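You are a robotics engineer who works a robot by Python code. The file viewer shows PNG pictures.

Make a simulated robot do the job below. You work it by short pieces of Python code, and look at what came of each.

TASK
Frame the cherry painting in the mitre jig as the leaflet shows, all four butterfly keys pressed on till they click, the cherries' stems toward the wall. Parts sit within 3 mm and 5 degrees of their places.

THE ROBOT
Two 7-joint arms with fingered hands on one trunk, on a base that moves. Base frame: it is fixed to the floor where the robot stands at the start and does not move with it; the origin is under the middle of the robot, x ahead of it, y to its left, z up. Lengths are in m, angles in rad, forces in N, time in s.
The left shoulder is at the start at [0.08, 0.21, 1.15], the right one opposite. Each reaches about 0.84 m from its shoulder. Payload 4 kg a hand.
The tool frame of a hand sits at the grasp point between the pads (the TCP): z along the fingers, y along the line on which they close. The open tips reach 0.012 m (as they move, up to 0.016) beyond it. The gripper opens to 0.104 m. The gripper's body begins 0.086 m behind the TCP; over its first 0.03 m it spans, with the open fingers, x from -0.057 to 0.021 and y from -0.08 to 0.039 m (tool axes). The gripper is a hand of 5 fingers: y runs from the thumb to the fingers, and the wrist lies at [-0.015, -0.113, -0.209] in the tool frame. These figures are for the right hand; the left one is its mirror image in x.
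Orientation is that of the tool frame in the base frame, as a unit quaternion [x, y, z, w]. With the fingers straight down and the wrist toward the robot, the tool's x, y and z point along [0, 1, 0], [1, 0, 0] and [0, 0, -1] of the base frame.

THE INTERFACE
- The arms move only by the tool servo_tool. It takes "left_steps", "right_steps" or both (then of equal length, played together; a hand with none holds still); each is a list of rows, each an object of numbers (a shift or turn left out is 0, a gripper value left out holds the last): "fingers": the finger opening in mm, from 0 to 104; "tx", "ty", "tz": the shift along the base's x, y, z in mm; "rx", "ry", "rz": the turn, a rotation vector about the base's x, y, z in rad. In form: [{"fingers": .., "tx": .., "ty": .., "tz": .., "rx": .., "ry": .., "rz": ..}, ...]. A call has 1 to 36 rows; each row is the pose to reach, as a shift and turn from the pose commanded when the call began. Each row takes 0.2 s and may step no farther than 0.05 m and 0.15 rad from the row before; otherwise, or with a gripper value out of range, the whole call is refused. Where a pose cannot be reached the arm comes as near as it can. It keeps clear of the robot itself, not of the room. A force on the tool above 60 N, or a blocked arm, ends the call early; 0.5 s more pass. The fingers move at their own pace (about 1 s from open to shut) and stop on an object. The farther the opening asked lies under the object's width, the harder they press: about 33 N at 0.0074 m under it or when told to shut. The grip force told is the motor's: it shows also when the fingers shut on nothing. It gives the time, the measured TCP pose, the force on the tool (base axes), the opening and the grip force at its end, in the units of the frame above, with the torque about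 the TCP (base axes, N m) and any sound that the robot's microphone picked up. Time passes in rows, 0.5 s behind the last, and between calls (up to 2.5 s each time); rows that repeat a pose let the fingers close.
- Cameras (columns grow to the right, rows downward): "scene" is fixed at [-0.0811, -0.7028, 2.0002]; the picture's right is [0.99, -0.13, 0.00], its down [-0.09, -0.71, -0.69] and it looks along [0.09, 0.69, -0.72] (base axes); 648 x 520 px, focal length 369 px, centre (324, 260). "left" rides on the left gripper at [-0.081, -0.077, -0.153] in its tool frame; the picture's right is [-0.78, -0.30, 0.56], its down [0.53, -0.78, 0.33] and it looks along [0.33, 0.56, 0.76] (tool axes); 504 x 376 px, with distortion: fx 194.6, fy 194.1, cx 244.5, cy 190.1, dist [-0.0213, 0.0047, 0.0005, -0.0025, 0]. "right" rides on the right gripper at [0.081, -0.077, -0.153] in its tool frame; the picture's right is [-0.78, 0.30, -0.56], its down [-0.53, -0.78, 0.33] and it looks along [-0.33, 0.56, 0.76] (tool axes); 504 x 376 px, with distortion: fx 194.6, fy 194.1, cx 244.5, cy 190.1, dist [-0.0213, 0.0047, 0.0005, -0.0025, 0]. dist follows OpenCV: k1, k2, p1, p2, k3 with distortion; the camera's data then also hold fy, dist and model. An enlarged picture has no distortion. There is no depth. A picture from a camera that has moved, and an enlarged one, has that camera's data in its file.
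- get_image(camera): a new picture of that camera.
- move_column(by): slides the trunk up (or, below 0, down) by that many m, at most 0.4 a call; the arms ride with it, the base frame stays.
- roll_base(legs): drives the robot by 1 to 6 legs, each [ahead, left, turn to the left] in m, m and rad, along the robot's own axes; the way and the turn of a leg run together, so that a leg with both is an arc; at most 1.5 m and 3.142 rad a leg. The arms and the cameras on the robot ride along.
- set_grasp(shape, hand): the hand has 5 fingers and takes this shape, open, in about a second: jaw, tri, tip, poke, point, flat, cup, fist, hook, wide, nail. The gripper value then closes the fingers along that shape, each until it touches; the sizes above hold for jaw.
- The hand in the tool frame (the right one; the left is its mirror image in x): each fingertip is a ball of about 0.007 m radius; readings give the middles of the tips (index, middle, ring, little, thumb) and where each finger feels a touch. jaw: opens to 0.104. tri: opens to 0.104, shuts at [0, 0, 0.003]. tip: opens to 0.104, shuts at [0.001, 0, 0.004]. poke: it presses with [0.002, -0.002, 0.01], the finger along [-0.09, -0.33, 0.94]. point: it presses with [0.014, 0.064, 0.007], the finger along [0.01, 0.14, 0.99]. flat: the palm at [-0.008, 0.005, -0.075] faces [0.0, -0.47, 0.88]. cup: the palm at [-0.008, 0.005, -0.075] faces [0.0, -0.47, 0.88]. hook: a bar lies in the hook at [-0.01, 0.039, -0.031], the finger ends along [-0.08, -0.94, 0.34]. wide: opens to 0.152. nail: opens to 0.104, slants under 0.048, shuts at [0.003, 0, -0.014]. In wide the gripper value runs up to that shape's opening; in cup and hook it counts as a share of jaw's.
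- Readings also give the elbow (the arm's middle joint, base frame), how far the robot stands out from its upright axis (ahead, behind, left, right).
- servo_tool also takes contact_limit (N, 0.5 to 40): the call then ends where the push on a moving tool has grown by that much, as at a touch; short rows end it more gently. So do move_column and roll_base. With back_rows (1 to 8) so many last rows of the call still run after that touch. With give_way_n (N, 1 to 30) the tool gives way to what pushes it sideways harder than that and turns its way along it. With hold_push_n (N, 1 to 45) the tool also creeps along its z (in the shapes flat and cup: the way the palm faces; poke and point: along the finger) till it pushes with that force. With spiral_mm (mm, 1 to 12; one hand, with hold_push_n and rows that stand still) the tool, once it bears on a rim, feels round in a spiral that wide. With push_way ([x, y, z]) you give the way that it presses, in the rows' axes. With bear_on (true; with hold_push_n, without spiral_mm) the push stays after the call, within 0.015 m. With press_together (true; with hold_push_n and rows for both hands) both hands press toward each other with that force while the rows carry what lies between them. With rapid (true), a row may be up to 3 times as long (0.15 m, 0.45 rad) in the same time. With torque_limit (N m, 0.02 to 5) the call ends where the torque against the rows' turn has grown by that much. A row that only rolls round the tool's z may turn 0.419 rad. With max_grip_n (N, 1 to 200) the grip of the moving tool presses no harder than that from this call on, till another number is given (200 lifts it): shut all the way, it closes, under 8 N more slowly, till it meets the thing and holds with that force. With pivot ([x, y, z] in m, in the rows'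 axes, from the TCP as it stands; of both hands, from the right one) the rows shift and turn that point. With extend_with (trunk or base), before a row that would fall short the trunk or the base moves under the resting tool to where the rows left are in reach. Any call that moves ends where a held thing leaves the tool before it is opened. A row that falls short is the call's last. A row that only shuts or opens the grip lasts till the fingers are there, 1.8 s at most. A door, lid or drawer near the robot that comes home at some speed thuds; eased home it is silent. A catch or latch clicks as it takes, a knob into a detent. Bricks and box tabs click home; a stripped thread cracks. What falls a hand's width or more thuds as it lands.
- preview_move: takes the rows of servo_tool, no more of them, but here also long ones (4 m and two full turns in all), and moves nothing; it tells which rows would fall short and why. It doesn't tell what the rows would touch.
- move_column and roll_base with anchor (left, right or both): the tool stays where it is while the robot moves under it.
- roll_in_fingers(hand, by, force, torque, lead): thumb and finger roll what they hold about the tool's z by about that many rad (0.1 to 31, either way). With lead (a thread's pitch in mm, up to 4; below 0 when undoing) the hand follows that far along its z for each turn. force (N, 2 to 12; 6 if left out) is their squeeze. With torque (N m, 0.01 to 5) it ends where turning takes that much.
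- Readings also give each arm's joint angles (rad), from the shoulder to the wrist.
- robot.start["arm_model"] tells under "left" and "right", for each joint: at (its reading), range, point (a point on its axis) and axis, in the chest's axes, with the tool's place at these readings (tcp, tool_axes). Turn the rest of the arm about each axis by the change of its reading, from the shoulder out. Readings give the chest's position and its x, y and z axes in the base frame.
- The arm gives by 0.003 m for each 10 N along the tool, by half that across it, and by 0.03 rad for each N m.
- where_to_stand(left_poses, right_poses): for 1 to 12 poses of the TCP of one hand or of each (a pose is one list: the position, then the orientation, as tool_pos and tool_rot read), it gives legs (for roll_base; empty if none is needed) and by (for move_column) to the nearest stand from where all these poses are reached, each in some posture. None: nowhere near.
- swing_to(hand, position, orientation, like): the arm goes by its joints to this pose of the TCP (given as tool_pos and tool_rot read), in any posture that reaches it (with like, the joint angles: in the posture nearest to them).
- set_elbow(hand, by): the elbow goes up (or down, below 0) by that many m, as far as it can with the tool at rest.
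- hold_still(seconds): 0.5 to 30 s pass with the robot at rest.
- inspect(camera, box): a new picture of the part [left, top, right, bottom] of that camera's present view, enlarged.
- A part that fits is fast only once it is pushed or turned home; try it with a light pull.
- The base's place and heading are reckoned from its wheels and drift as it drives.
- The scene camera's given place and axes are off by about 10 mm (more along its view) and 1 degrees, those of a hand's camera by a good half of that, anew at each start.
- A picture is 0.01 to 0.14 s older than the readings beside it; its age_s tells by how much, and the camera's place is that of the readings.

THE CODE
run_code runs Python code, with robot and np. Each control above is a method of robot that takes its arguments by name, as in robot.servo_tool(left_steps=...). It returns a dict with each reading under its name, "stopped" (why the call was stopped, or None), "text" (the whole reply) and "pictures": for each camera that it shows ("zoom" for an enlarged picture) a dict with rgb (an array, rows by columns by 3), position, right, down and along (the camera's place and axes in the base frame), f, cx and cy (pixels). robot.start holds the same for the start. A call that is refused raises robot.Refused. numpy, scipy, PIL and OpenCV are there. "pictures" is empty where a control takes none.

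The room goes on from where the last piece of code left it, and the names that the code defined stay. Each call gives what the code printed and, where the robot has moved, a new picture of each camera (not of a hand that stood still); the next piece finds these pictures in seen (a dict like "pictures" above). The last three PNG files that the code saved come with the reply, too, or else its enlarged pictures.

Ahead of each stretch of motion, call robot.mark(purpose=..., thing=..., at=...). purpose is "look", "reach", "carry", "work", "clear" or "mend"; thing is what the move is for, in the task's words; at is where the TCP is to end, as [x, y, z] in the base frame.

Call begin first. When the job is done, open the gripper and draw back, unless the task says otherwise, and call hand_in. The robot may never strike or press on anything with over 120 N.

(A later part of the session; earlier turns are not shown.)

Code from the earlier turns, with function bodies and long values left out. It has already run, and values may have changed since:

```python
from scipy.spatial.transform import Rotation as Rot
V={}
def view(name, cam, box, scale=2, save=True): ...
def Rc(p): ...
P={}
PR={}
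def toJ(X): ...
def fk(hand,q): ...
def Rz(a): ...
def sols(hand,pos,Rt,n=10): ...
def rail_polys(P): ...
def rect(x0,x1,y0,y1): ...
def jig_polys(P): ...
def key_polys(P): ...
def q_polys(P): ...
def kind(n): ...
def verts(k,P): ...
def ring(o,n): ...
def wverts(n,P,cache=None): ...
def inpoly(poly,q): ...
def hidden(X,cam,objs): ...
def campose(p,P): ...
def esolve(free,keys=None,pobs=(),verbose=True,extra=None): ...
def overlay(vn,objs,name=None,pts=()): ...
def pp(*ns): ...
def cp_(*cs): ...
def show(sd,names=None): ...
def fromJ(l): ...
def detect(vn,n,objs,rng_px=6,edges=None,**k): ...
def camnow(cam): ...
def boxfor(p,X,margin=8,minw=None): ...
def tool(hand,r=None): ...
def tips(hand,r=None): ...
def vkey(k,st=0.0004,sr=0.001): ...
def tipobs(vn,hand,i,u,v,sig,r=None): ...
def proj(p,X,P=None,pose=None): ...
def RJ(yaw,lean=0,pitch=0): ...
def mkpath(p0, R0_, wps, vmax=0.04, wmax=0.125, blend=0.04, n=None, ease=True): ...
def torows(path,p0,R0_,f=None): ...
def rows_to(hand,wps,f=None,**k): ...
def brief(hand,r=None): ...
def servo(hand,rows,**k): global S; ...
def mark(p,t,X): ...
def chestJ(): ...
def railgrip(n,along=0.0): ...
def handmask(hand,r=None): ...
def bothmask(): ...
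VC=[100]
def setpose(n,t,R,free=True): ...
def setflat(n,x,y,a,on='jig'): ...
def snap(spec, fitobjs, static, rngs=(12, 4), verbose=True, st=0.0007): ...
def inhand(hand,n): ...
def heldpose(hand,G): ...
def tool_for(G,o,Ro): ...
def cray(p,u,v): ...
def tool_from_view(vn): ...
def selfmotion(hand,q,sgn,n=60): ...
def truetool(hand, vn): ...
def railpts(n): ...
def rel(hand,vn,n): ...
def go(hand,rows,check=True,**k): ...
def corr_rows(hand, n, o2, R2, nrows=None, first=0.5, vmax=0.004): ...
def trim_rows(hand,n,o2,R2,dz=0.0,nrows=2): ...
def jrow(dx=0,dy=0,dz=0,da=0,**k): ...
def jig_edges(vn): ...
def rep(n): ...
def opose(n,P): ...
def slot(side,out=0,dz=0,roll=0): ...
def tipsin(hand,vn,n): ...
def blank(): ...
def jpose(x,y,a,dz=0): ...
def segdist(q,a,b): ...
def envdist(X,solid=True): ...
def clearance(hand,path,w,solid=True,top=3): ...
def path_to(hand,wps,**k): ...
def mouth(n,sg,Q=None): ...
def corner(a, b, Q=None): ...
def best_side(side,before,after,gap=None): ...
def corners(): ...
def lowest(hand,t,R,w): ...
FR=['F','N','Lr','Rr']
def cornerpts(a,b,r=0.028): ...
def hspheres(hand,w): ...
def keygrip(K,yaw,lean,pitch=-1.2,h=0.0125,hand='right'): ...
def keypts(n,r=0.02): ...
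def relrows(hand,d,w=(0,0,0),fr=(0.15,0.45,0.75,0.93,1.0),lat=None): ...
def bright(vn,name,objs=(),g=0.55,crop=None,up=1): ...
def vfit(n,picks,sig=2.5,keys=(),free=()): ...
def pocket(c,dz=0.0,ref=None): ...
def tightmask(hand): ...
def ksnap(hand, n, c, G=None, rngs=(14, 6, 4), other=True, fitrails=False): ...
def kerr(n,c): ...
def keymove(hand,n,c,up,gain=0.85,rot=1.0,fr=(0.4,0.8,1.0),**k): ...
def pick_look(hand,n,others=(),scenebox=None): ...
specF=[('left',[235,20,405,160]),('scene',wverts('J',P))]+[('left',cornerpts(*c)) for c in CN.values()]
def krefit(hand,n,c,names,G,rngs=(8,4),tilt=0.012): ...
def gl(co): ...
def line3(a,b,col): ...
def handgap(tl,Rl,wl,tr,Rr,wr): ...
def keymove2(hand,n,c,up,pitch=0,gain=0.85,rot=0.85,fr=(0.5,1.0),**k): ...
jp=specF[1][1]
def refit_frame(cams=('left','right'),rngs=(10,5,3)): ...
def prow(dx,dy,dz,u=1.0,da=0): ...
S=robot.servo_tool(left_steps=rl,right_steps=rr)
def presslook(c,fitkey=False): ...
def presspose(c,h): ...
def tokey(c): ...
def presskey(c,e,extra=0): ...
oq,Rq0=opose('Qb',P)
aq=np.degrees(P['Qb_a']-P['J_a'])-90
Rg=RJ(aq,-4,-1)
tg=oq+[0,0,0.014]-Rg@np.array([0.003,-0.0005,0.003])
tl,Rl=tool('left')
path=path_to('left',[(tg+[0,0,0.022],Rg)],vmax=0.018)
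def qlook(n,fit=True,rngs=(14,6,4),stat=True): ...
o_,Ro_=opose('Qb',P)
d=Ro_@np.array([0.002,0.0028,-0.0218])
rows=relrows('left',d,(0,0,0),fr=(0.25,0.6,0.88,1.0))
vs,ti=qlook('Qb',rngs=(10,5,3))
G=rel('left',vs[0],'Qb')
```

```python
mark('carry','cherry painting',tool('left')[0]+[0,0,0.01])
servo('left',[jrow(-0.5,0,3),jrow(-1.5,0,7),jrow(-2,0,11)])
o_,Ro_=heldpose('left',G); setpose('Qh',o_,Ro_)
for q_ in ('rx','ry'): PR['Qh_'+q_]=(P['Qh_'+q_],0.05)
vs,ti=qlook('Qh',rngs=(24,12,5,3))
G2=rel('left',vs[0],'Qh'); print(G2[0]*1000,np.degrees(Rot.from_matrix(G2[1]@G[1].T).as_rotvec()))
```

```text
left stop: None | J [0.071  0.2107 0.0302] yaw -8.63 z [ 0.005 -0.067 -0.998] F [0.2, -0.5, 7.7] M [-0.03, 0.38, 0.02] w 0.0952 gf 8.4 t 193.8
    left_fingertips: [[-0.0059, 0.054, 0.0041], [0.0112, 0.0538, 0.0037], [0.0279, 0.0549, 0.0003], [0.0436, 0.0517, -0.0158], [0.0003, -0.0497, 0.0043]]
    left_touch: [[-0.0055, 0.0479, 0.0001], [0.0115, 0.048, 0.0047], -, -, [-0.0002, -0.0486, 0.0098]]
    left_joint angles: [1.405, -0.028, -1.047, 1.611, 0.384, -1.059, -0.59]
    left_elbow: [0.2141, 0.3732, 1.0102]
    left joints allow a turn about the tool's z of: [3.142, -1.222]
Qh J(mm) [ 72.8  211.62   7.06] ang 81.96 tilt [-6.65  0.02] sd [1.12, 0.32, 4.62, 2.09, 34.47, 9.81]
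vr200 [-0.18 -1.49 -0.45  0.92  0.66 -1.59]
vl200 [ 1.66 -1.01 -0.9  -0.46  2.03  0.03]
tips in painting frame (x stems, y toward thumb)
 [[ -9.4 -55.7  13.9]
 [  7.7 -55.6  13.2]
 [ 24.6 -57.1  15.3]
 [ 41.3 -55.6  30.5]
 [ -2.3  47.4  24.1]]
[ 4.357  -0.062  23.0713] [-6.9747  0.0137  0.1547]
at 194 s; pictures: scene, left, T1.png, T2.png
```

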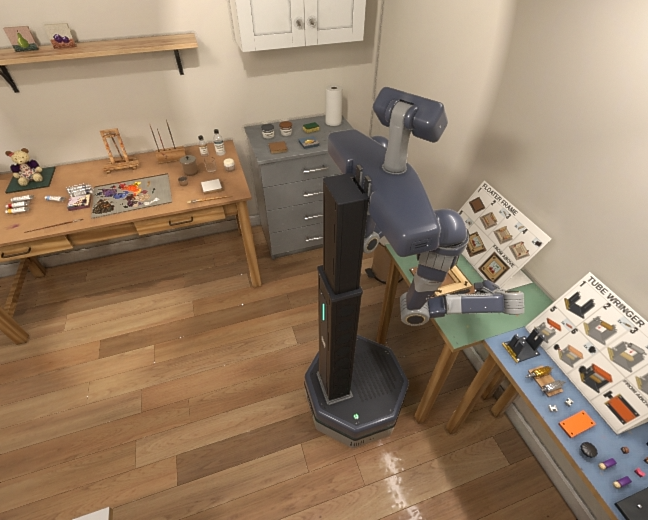

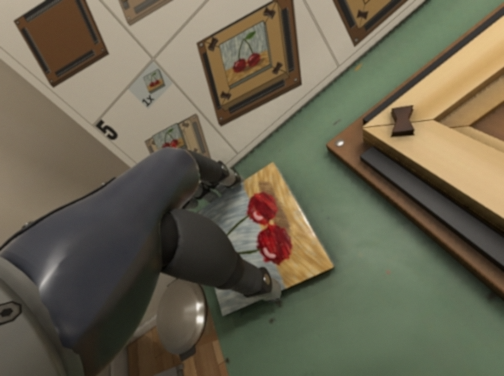

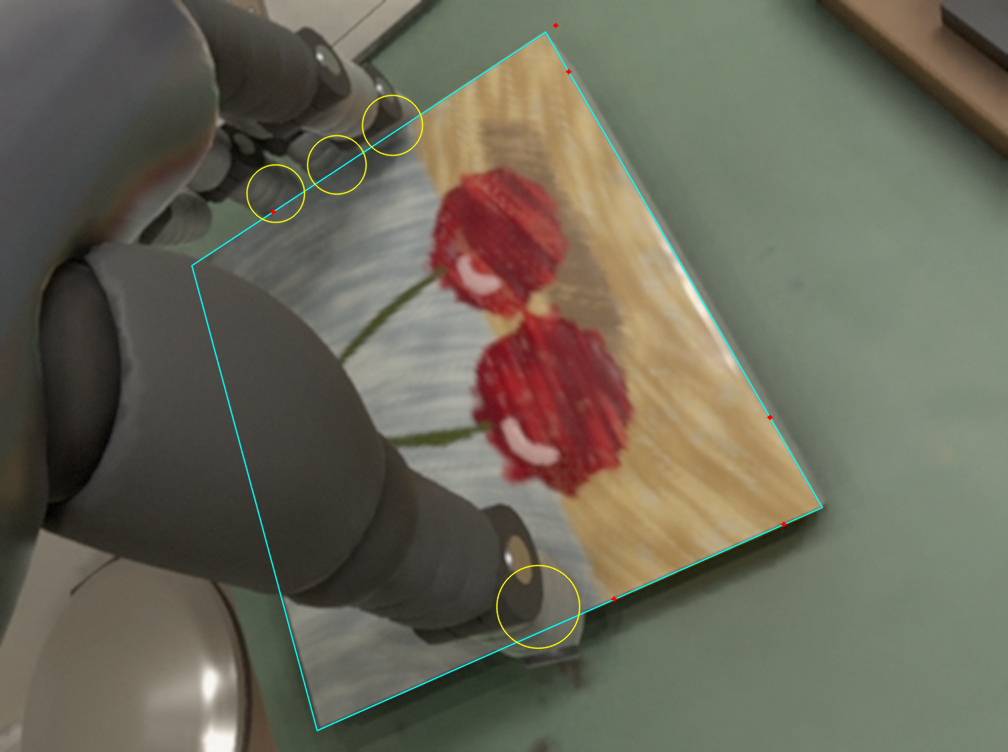

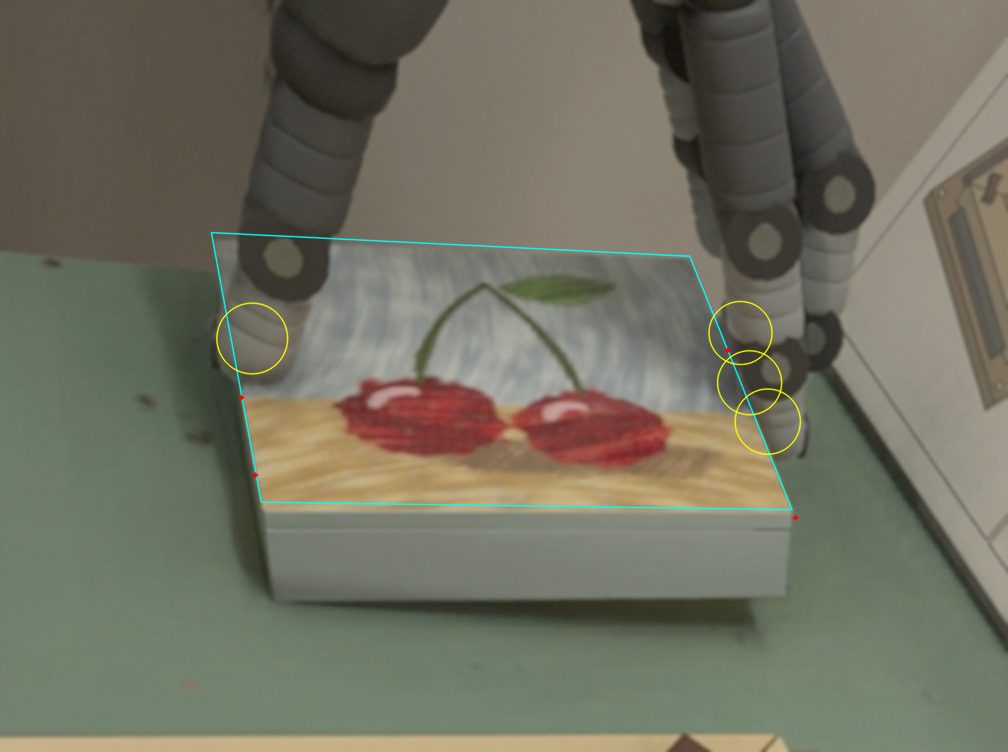

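```python
t_,R_=tool('left'); piv=t_+R_@np.array([0,-0.0486,0.0098]); ax=R_[:,0]
def rotrow(ang,up=0,**k):
    w=ax*np.radians(ang); dR=Rot.from_rotvec(w).as_matrix(); d=(dR@(t_-piv)-(t_-piv))*1000
    return dict(tx=float(d[0]),ty=float(d[1]),tz=float(d[2]+up),rx=float(w[0]),ry=float(w[1]),rz=float(w[2]),**k)
sg=1 if rotrow(3)['tz']<0 else -1; print(sg,rotrow(sg*6.5))
mark('mend','cherry painting',t_+[0,0,-0.004])
rows=[rotrow(sg*2.5),rotrow(sg*5),rotrow(sg*6.5),rotrow(sg*6.5,1.5,fingers=101),rotrow(sg*5,3,fingers=110),rotrow(sg*2,2,fingers=118)]
servo('left',rows)
vs,ti=qlook('Qb',rngs=(30,14,6,3))
```

```text
1 {'tx': 0.8995933363837791, 'ty': -0.3170834064479262, 'tz': -5.539941104053825, 'rx': -0.005867887976057335, 'ry': 0.11305107980765898, 'rz': -0.007423424480062311}
left stop: None | J [0.0696 0.2091 0.0259] yaw -8.77 z [-0.026 -0.067 -0.997] F [-0.6, 0.1, 0.1] M [0.0, 0.02, 0.01] w 0.117 gf 0.0 t 195.5
    left_fingertips: [[-0.0062, 0.0653, -0.0011], [0.0108, 0.0664, 0.0003], [0.0283, 0.0653, -0.0032], [0.0418, 0.0617, -0.0218], [-0.0004, -0.0657, -0.0021]]
    left_joint angles: [1.382, 0.012, -1.068, 1.593, 0.379, -1.072, -0.536]
    left_elbow: [0.2135, 0.3847, 1.008]
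    left joints allow a turn about the tool's z of: [2.967, -1.047]
Qb J(mm) [ 69.09 212.91   0.  ] ang 81.54 tilt [0. 0.] sd [0.17, 0.24, 2.37]
vl201 [ 0.25 -1.12 -0.71  0.11  0.04 -1.11]
vr201 [ 0.24 -1.9  -1.09  2.74  0.84 -0.2 ]
tips in painting frame (x stems, y toward thumb)
 [[ -9.2 -69.2  27.7]
 [  7.6 -70.3  25. ]
 [ 25.3 -69.4  27.3]
 [ 40.1 -66.1  44.9]
 [ -2.6  61.8  29.9]]
at 195 s; pictures: scene, left, T1.png, T2.png
```

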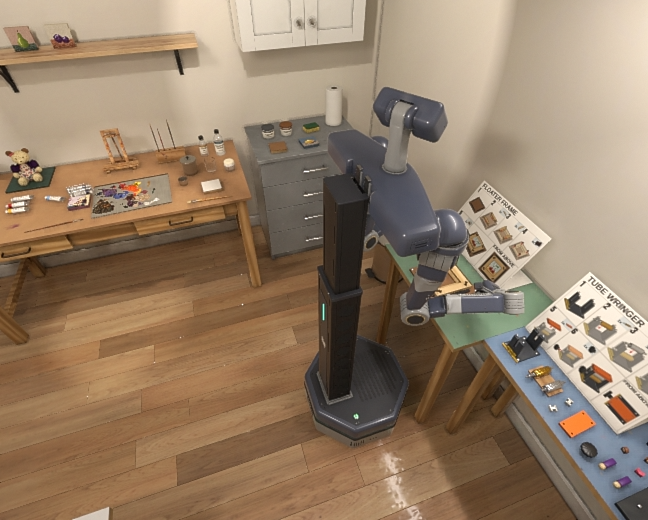

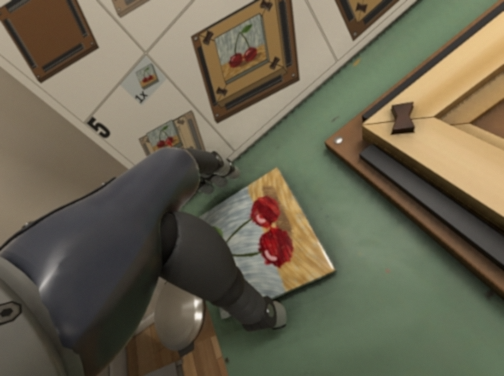

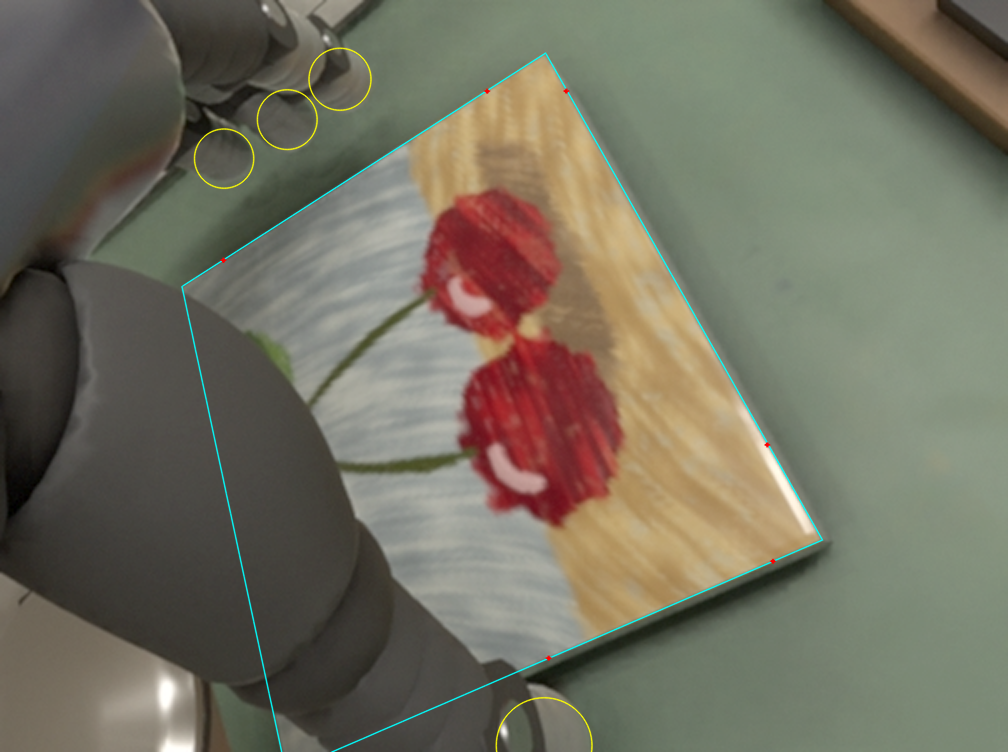

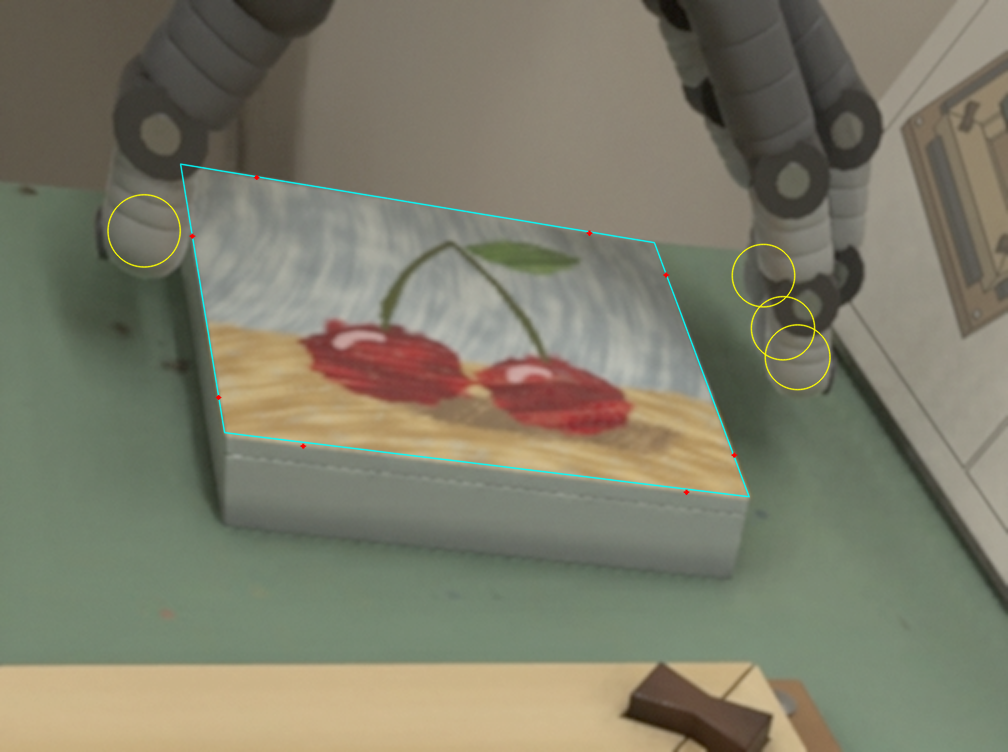

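```python
oq,Rq0=opose('Qb',P); aq=np.degrees(P['Qb_a']-P['J_a'])-90
Rg=RJ(aq,-4,-3.3); TH=np.array([-0.0003,-0.0574,0.0025]); MI=np.array([0.011,0.0566,0.0036])
tg=oq-Rg@np.array([0.003,-0.0004,0.003]); tg[2]=P['zt']+0.0103-(Rg@TH)[2]
tt,Rt_=truetool('left',vs[0]); print(toJ(tg),toJ(tt),'middle z',toJ(tg+Rg@MI)[2])
d=tg-tt; w=Rot.from_matrix(Rg@Rt_.T).as_rotvec(); print(np.degrees(w),Rz(-P['J_a'])@d)
rows=relrows('left',d,w,fr=(0.2,0.5,0.8,1.0)); rows[2]['fingers']=111; rows[3]['fingers']=111
mark('reach','cherry painting',tg); servo('left',rows)
vs,ti=qlook('Qb',rngs=(14,6,3))
def thumbview(out='T3'):
    t,R=truetool('left',vs[0]); X=t+R@np.array(S['left_fingertips'][4]); full=camnow('right')
    view('TH','right',boxfor(full,[X+[0,0,0.005]],minw=34),save=False); bright('TH',out,[],g=0.6)
thumbview()
```

```text
[0.0689 0.2101 0.0161] [0.0725 0.2096 0.0269] middle z 0.014979857083336157
[ 0.3029 -4.0125  0.3672] [-0.0037  0.0005 -0.0109]
left stop: None | J [0.0665 0.2118 0.0157] yaw -8.47 z [ 0.038 -0.078 -0.996] F [-0.3, 0.4, 0.0] M [0.01, 0.02, 0.02] w 0.1133 gf 0.0 t 196.8
    left_fingertips: [[-0.0062, 0.0606, 0.0009], [0.0108, 0.0619, 0.0021], [0.0282, 0.064, -0.0015], [0.0431, 0.0612, -0.0219], [0.0, -0.058, 0.0013]]
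    left_joint angles: [1.494, -0.115, -1.037, 1.583, 0.405, -1.012, -0.742]
    left_elbow: [0.2185, 0.3451, 1.0106]
    left joints allow a turn about the tool's z of: [3.142, -1.222]
Qb J(mm) [ 70.13 211.86   0.  ] ang 81.85 tilt [0. 0.] sd [0.2, 0.26, 2.76]
vr202 [-0.29 -1.72 -0.87  2.15 -0.05 -1.43]
vl202 [ 0.05 -1.67 -0.92 -1.22  0.34  4.33]
tips in painting frame (x stems, y toward thumb)
 [[ -9.5 -58.9  19.1]
 [  7.4 -60.3  16.8]
 [ 25.  -62.3  19.3]
 [ 41.3 -58.5  38.4]
 [ -3.2  59.5  12.2]]
at 197 s; pictures: scene, left, T1.png, T2.png, T3.png
```

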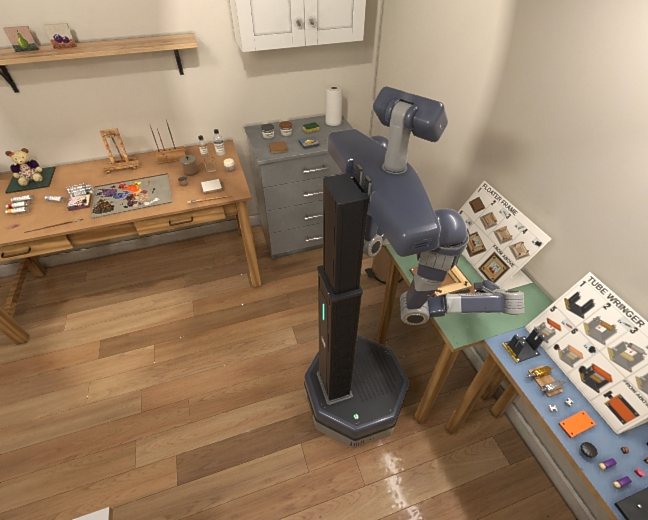

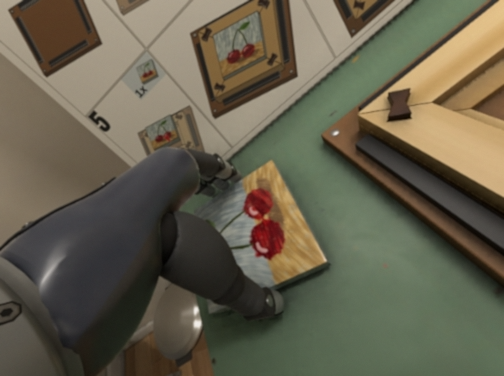

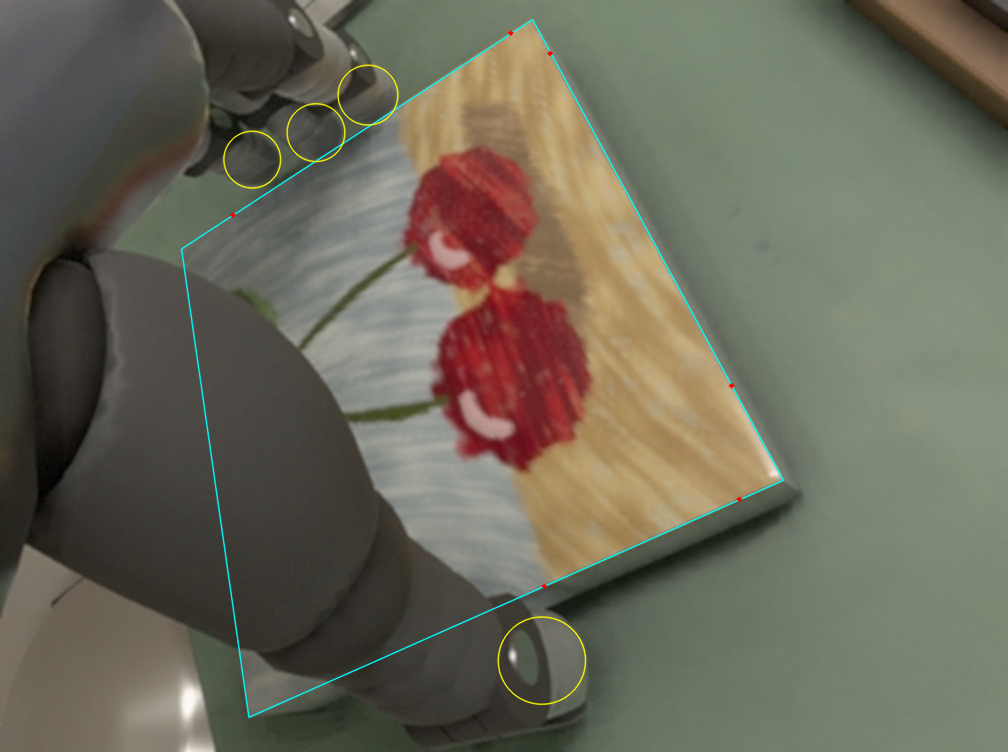

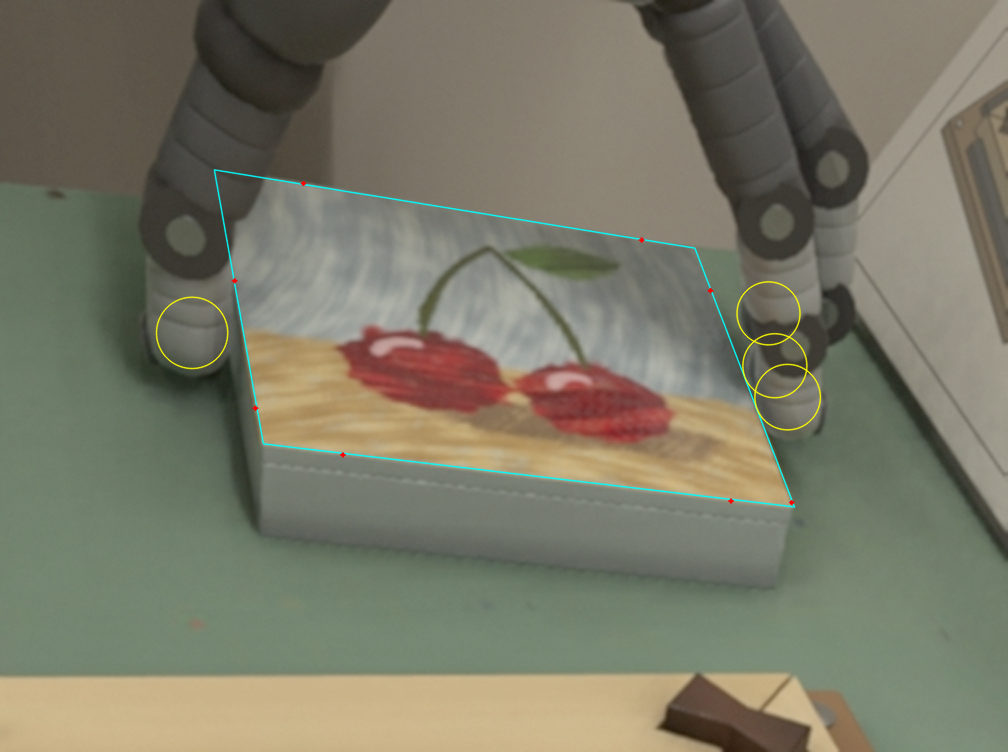

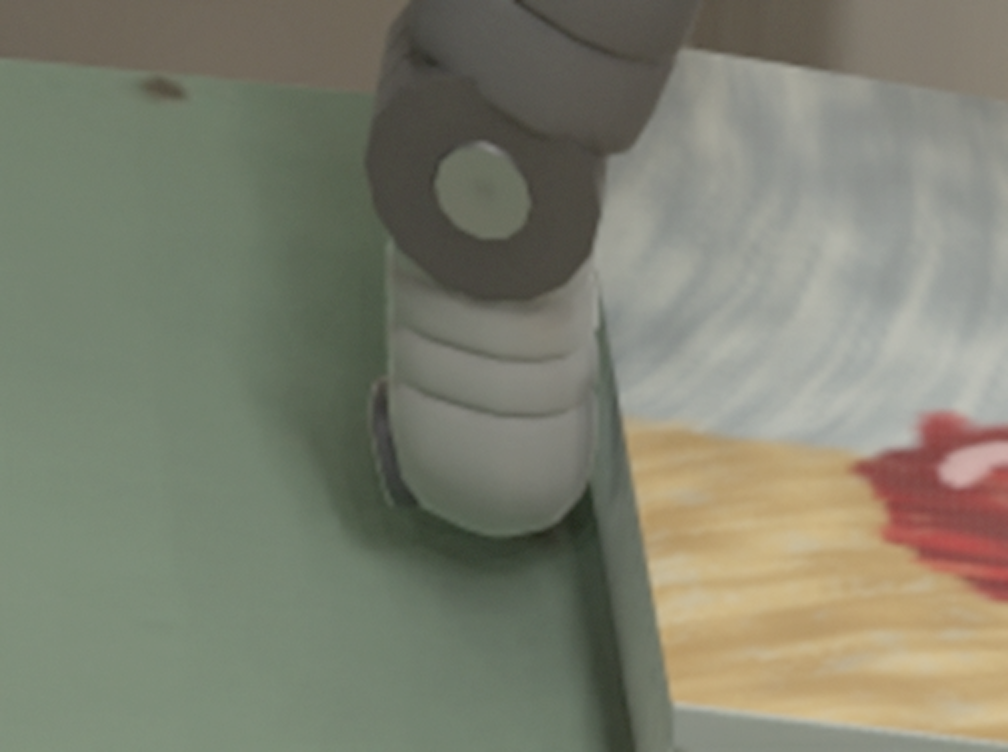

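```python
servo('left',[jrow(0,0,-1.5),jrow(0,0,-1.5,fingers=93),jrow(0,0,-1.5,fingers=93)],max_grip_n=5)
vs,ti=qlook('Qb',rngs=(10,5,3)); thumbview()
G=rel('left',vs[0],'Qb'); print(G[0]*1000)
```

```text
left stop: None | J [0.0678 0.2114 0.0153] yaw -8.48 z [ 0.037 -0.074 -0.997] F [0.4, -0.3, 0.8] M [0.03, -0.02, -0.04] w 0.0993 gf 4.9 t 198.3
    left_fingertips: [[-0.006, 0.0592, 0.0022], [0.0113, 0.0581, 0.0037], [0.0283, 0.0568, -0.0003], [0.0424, 0.0533, -0.017], [0.0003, -0.0571, 0.0024]]
    left_touch: [[-0.0072, 0.053, -0.002], [0.0113, 0.052, 0.0031], [0.0272, 0.052, -0.0007], -, [0.0001, -0.0491, -0.0071]]
    left_joint angles: [1.494, -0.112, -1.037, 1.578, 0.408, -1.007, -0.744]
    left_elbow: [0.2185, 0.3434, 1.0148]
    left joints allow a turn about the tool's z of: [3.142, -1.222]
Qb J(mm) [ 70.66 211.52   0.  ] ang 82.14 tilt [0. 0.] sd [0.18, 0.22, 2.58]
vl203 [ 0.37 -1.21 -0.38 -1.    2.4   0.5 ]
vr203 [ 0.57  0.21  0.49  3.71 -0.35  0.44]
tips in painting frame (x stems, y toward thumb)
 [[ -9.3 -56.9  15.8]
 [  7.8 -56.1  13.1]
 [ 25.1 -54.9  15.8]
 [ 40.3 -50.8  31.3]
 [ -1.8  59.1   9.5]]
[ 3.6141  1.4881 14.5855]
at 198 s; pictures: scene, left, T1.png, T2.png, T3.png
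```

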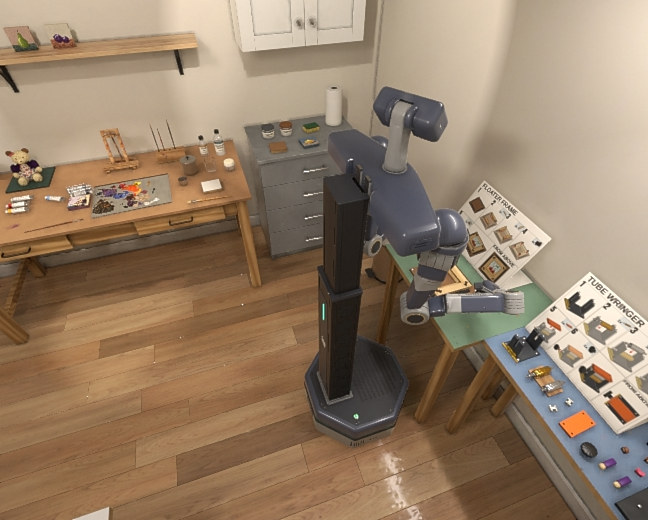

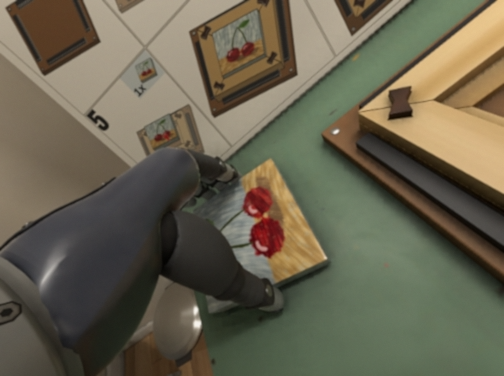

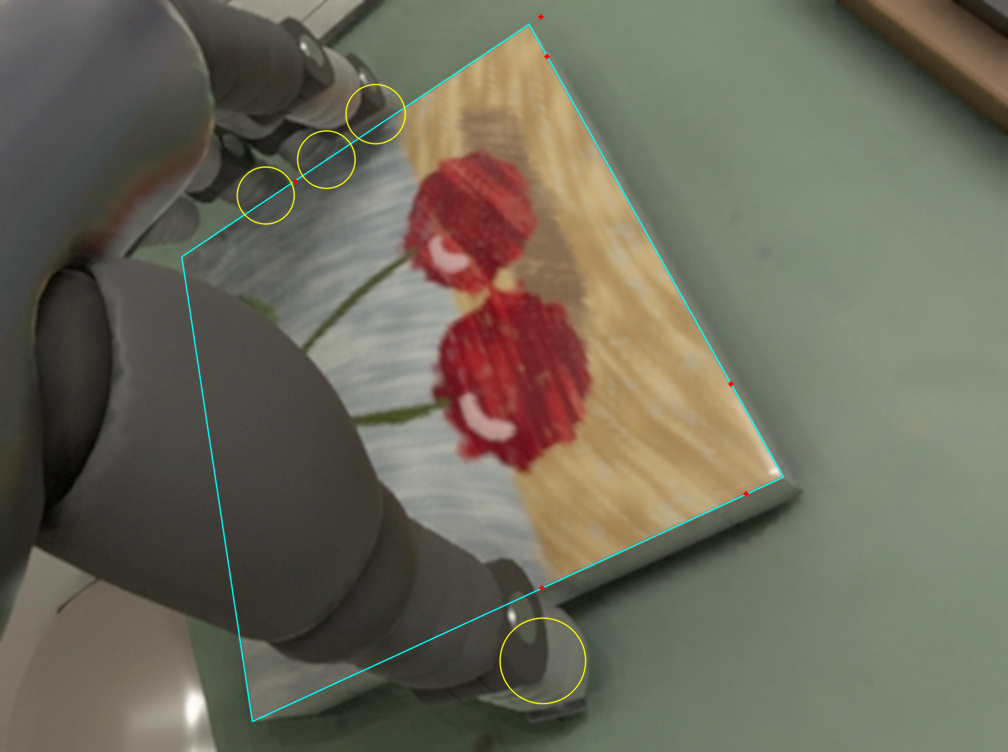

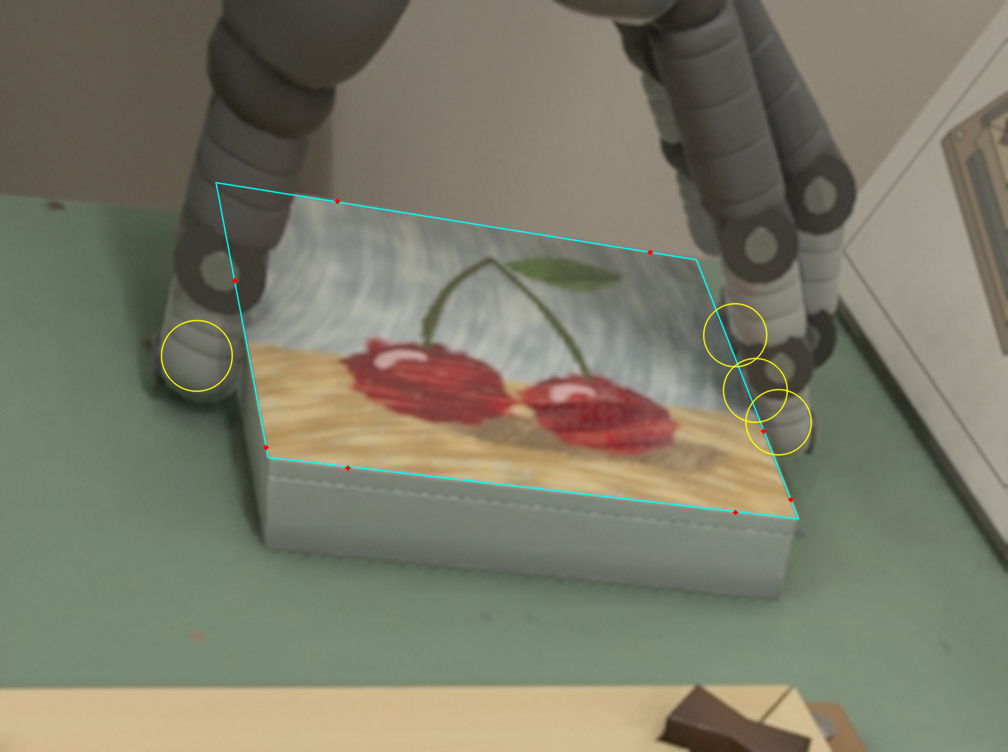

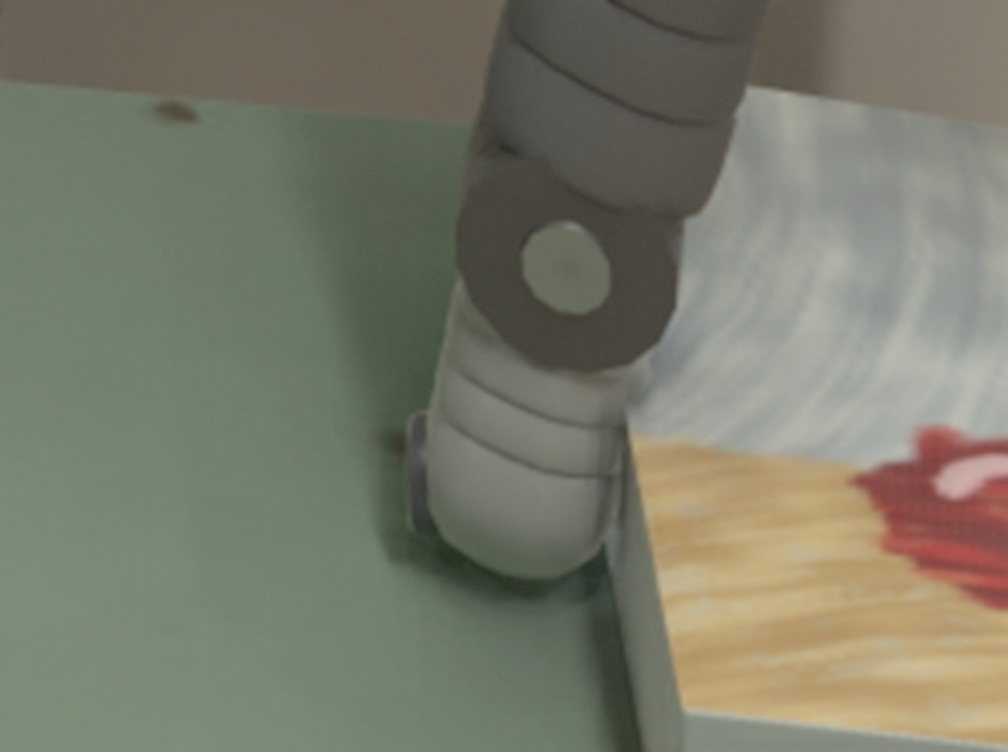

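```python
mark('carry','cherry painting',tool('left')[0]+[0,0,0.007])
servo('left',[jrow(0,0,2),jrow(0,0,5),jrow(0,0,7.5)])
o_,Ro_=heldpose('left',G); setpose('Qh',o_,Ro_)
for q_ in ('rx','ry'): PR['Qh_'+q_]=(P['Qh_'+q_],0.05)
vs,ti=qlook('Qh',rngs=(20,10,5,3)); thumbview()
G2=rel('left',vs[0],'Qh'); print(G2[0]*1000,np.degrees(Rot.from_matrix(G2[1]@G[1].T).as_rotvec()))
```

```text
left stop: None | J [0.0659 0.2101 0.023 ] yaw -8.48 z [ 0.037 -0.074 -0.997] F [-0.9, -0.3, -0.5] M [-0.01, -0.01, 0.0] w 0.1027 gf 4.4 t 199.2
    left_fingertips: [[-0.006, 0.0592, 0.0022], [0.0113, 0.0581, 0.0037], [0.0283, 0.0568, -0.0003], [0.0424, 0.0533, -0.017], [-0.0004, -0.0589, 0.0022]]
    left_touch: [[-0.0055, 0.0528, -0.001], [0.0109, 0.0521, 0.0044], [0.0282, 0.0525, 0.0002], -, [-0.0001, -0.049, -0.0059]]
    left_joint angles: [1.491, -0.115, -1.035, 1.606, 0.4, -1.03, -0.731]
    left_elbow: [0.219, 0.3474, 1.0153]
    left joints allow a turn about the tool's z of: [3.142, -1.222]
Qh J(mm) [ 70.53 211.45   6.65] ang 82.19 tilt [-0.38 -0.21] sd [0.22, 0.24, 2.91, 0.24, 3.3, 2.39]
vr204 [0.74 0.32 0.64 3.26 0.12 0.35]
vl204 [ 1.77 -0.36 -0.26  0.23  2.15 -1.02]
tips in painting frame (x stems, y toward thumb)
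 [[ -9.6 -56.9  16.2]
 [  7.6 -56.1  13.4]
 [ 24.8 -54.8  16.1]
 [ 40.2 -50.8  31.5]
 [ -2.8  61.   10.8]]
[ 3.9974  1.5808 15.2772] [-0.3583  0.2816  0.0535]
at 199 s; pictures: scene, left, T1.png, T2.png, T3.png
```

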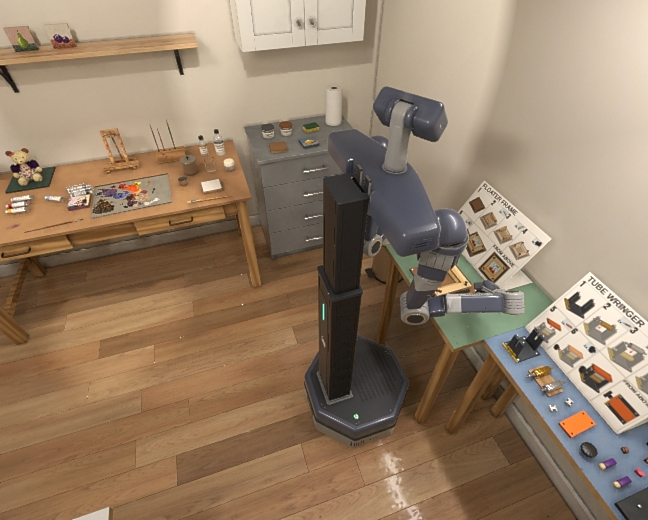

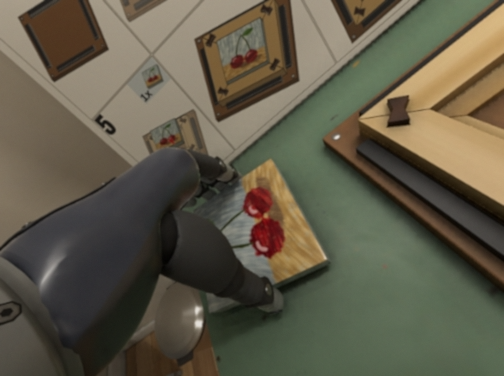

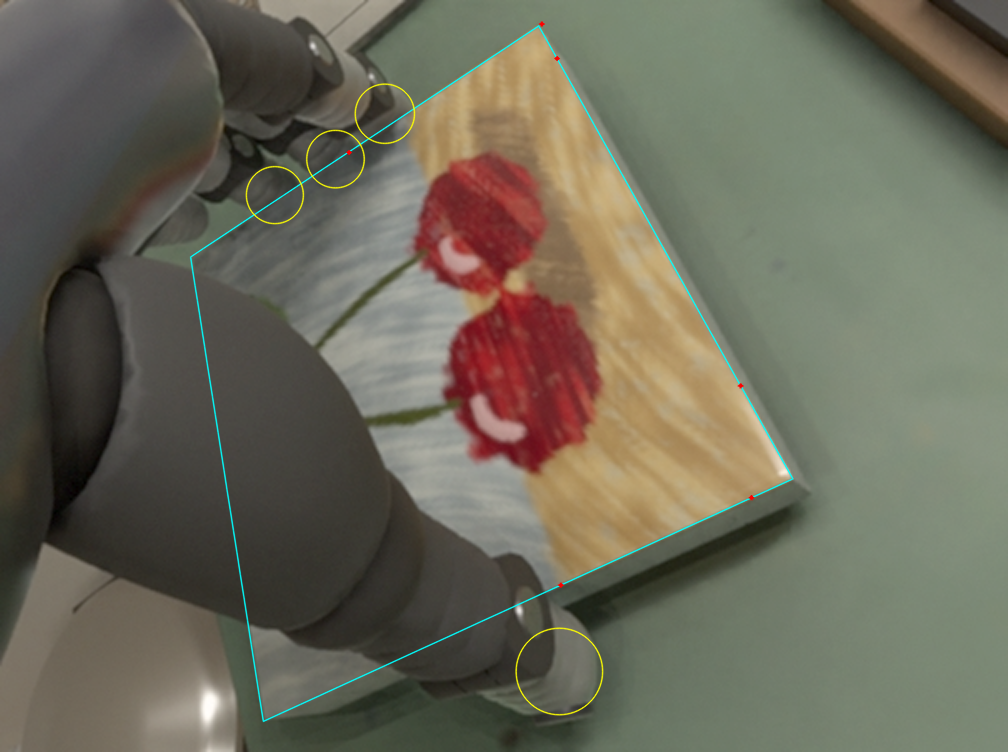

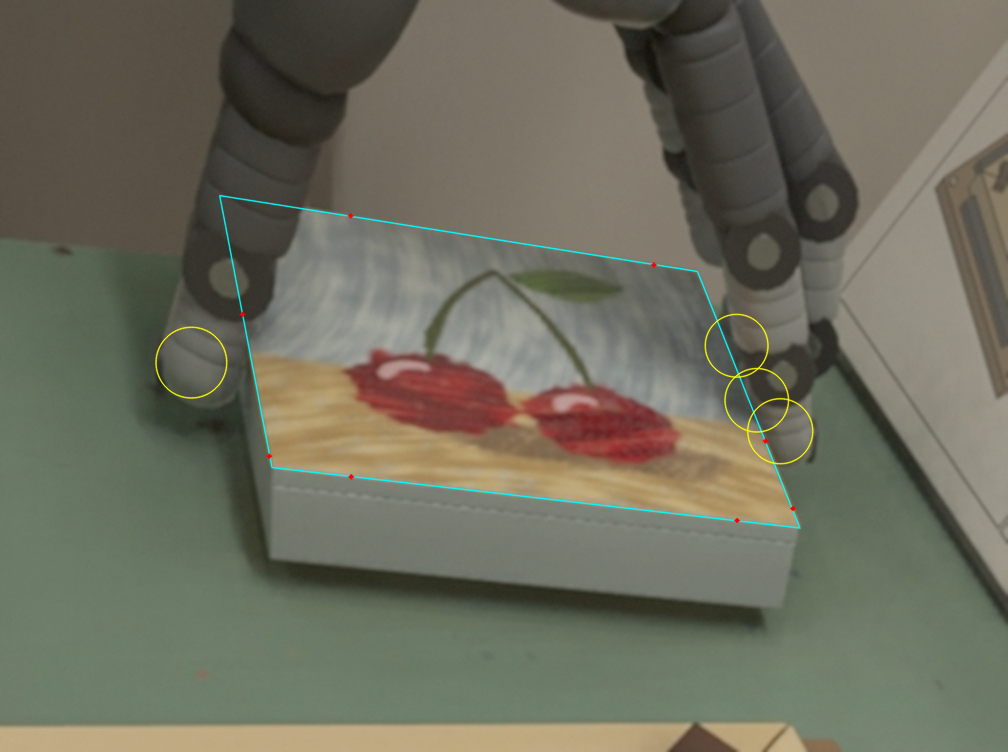

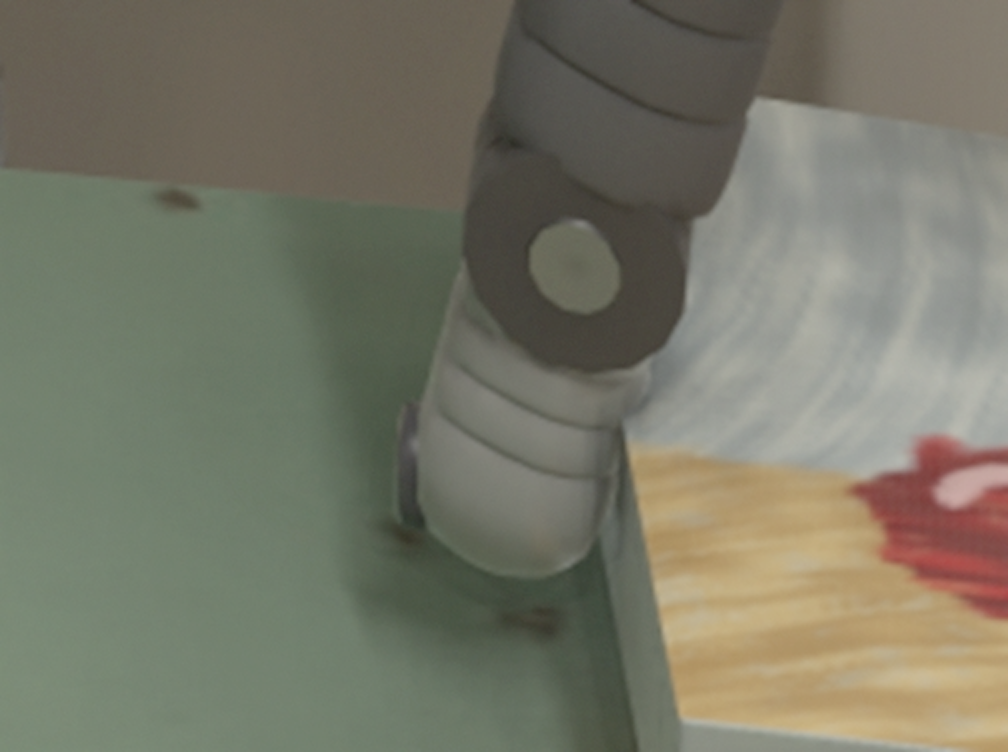

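```python
S=robot.hold_still(seconds=2.0); brief('left',S)
vs,ti=qlook('Qh',rngs=(20,10,5,3)); thumbview()
G3=rel('left',vs[0],'Qh'); print(G3[0]*1000,np.degrees(Rot.from_matrix(G3[1]@G[1].T).as_rotvec()))
```

```text
left stop: None | J [0.066  0.2102 0.0229] yaw -8.48 z [ 0.037 -0.074 -0.997] F [0.5, 0.5, -1.7] M [-0.01, 0.0, -0.02] w 0.1013 gf 5.0 t 201.2
    left_fingertips: [[-0.006, 0.0592, 0.0022], [0.0113, 0.0581, 0.0037], [0.0283, 0.0568, -0.0003], [0.0424, 0.0533, -0.017], [0.0007, -0.058, 0.002]]
    left_touch: [[-0.0064, 0.0521, -0.0009], [0.0109, 0.0518, 0.0042], [0.0283, 0.0529, -0.0006], -, [-0.0012, -0.0494, -0.0063]]
    left_joint angles: [1.491, -0.115, -1.035, 1.604, 0.4, -1.03, -0.731]
    left_elbow: [0.2205, 0.3476, 1.0102]
Qh J(mm) [ 70.3  211.01   6.71] ang 82.00 tilt [-0.53 -0.18] sd [0.25, 0.26, 3.02, 0.24, 3.3, 2.36]
vr205 [0.8  0.42 0.73 3.06 0.19 0.79]
vl205 [ 1.04 -0.8  -0.64 -0.44 -2.53 -2.47]
tips in painting frame (x stems, y toward thumb)
 [[ -9.6 -57.1  16.1]
 [  7.6 -56.3  13.2]
 [ 24.8 -55.   15.9]
 [ 40.2 -50.9  31.3]
 [ -1.9  59.9  10.6]]
[ 4.0973  1.3579 15.0031] [-0.2379  0.3031  0.1581]
at 201 s; pictures: scene, T1.png, T2.png, T3.png
```

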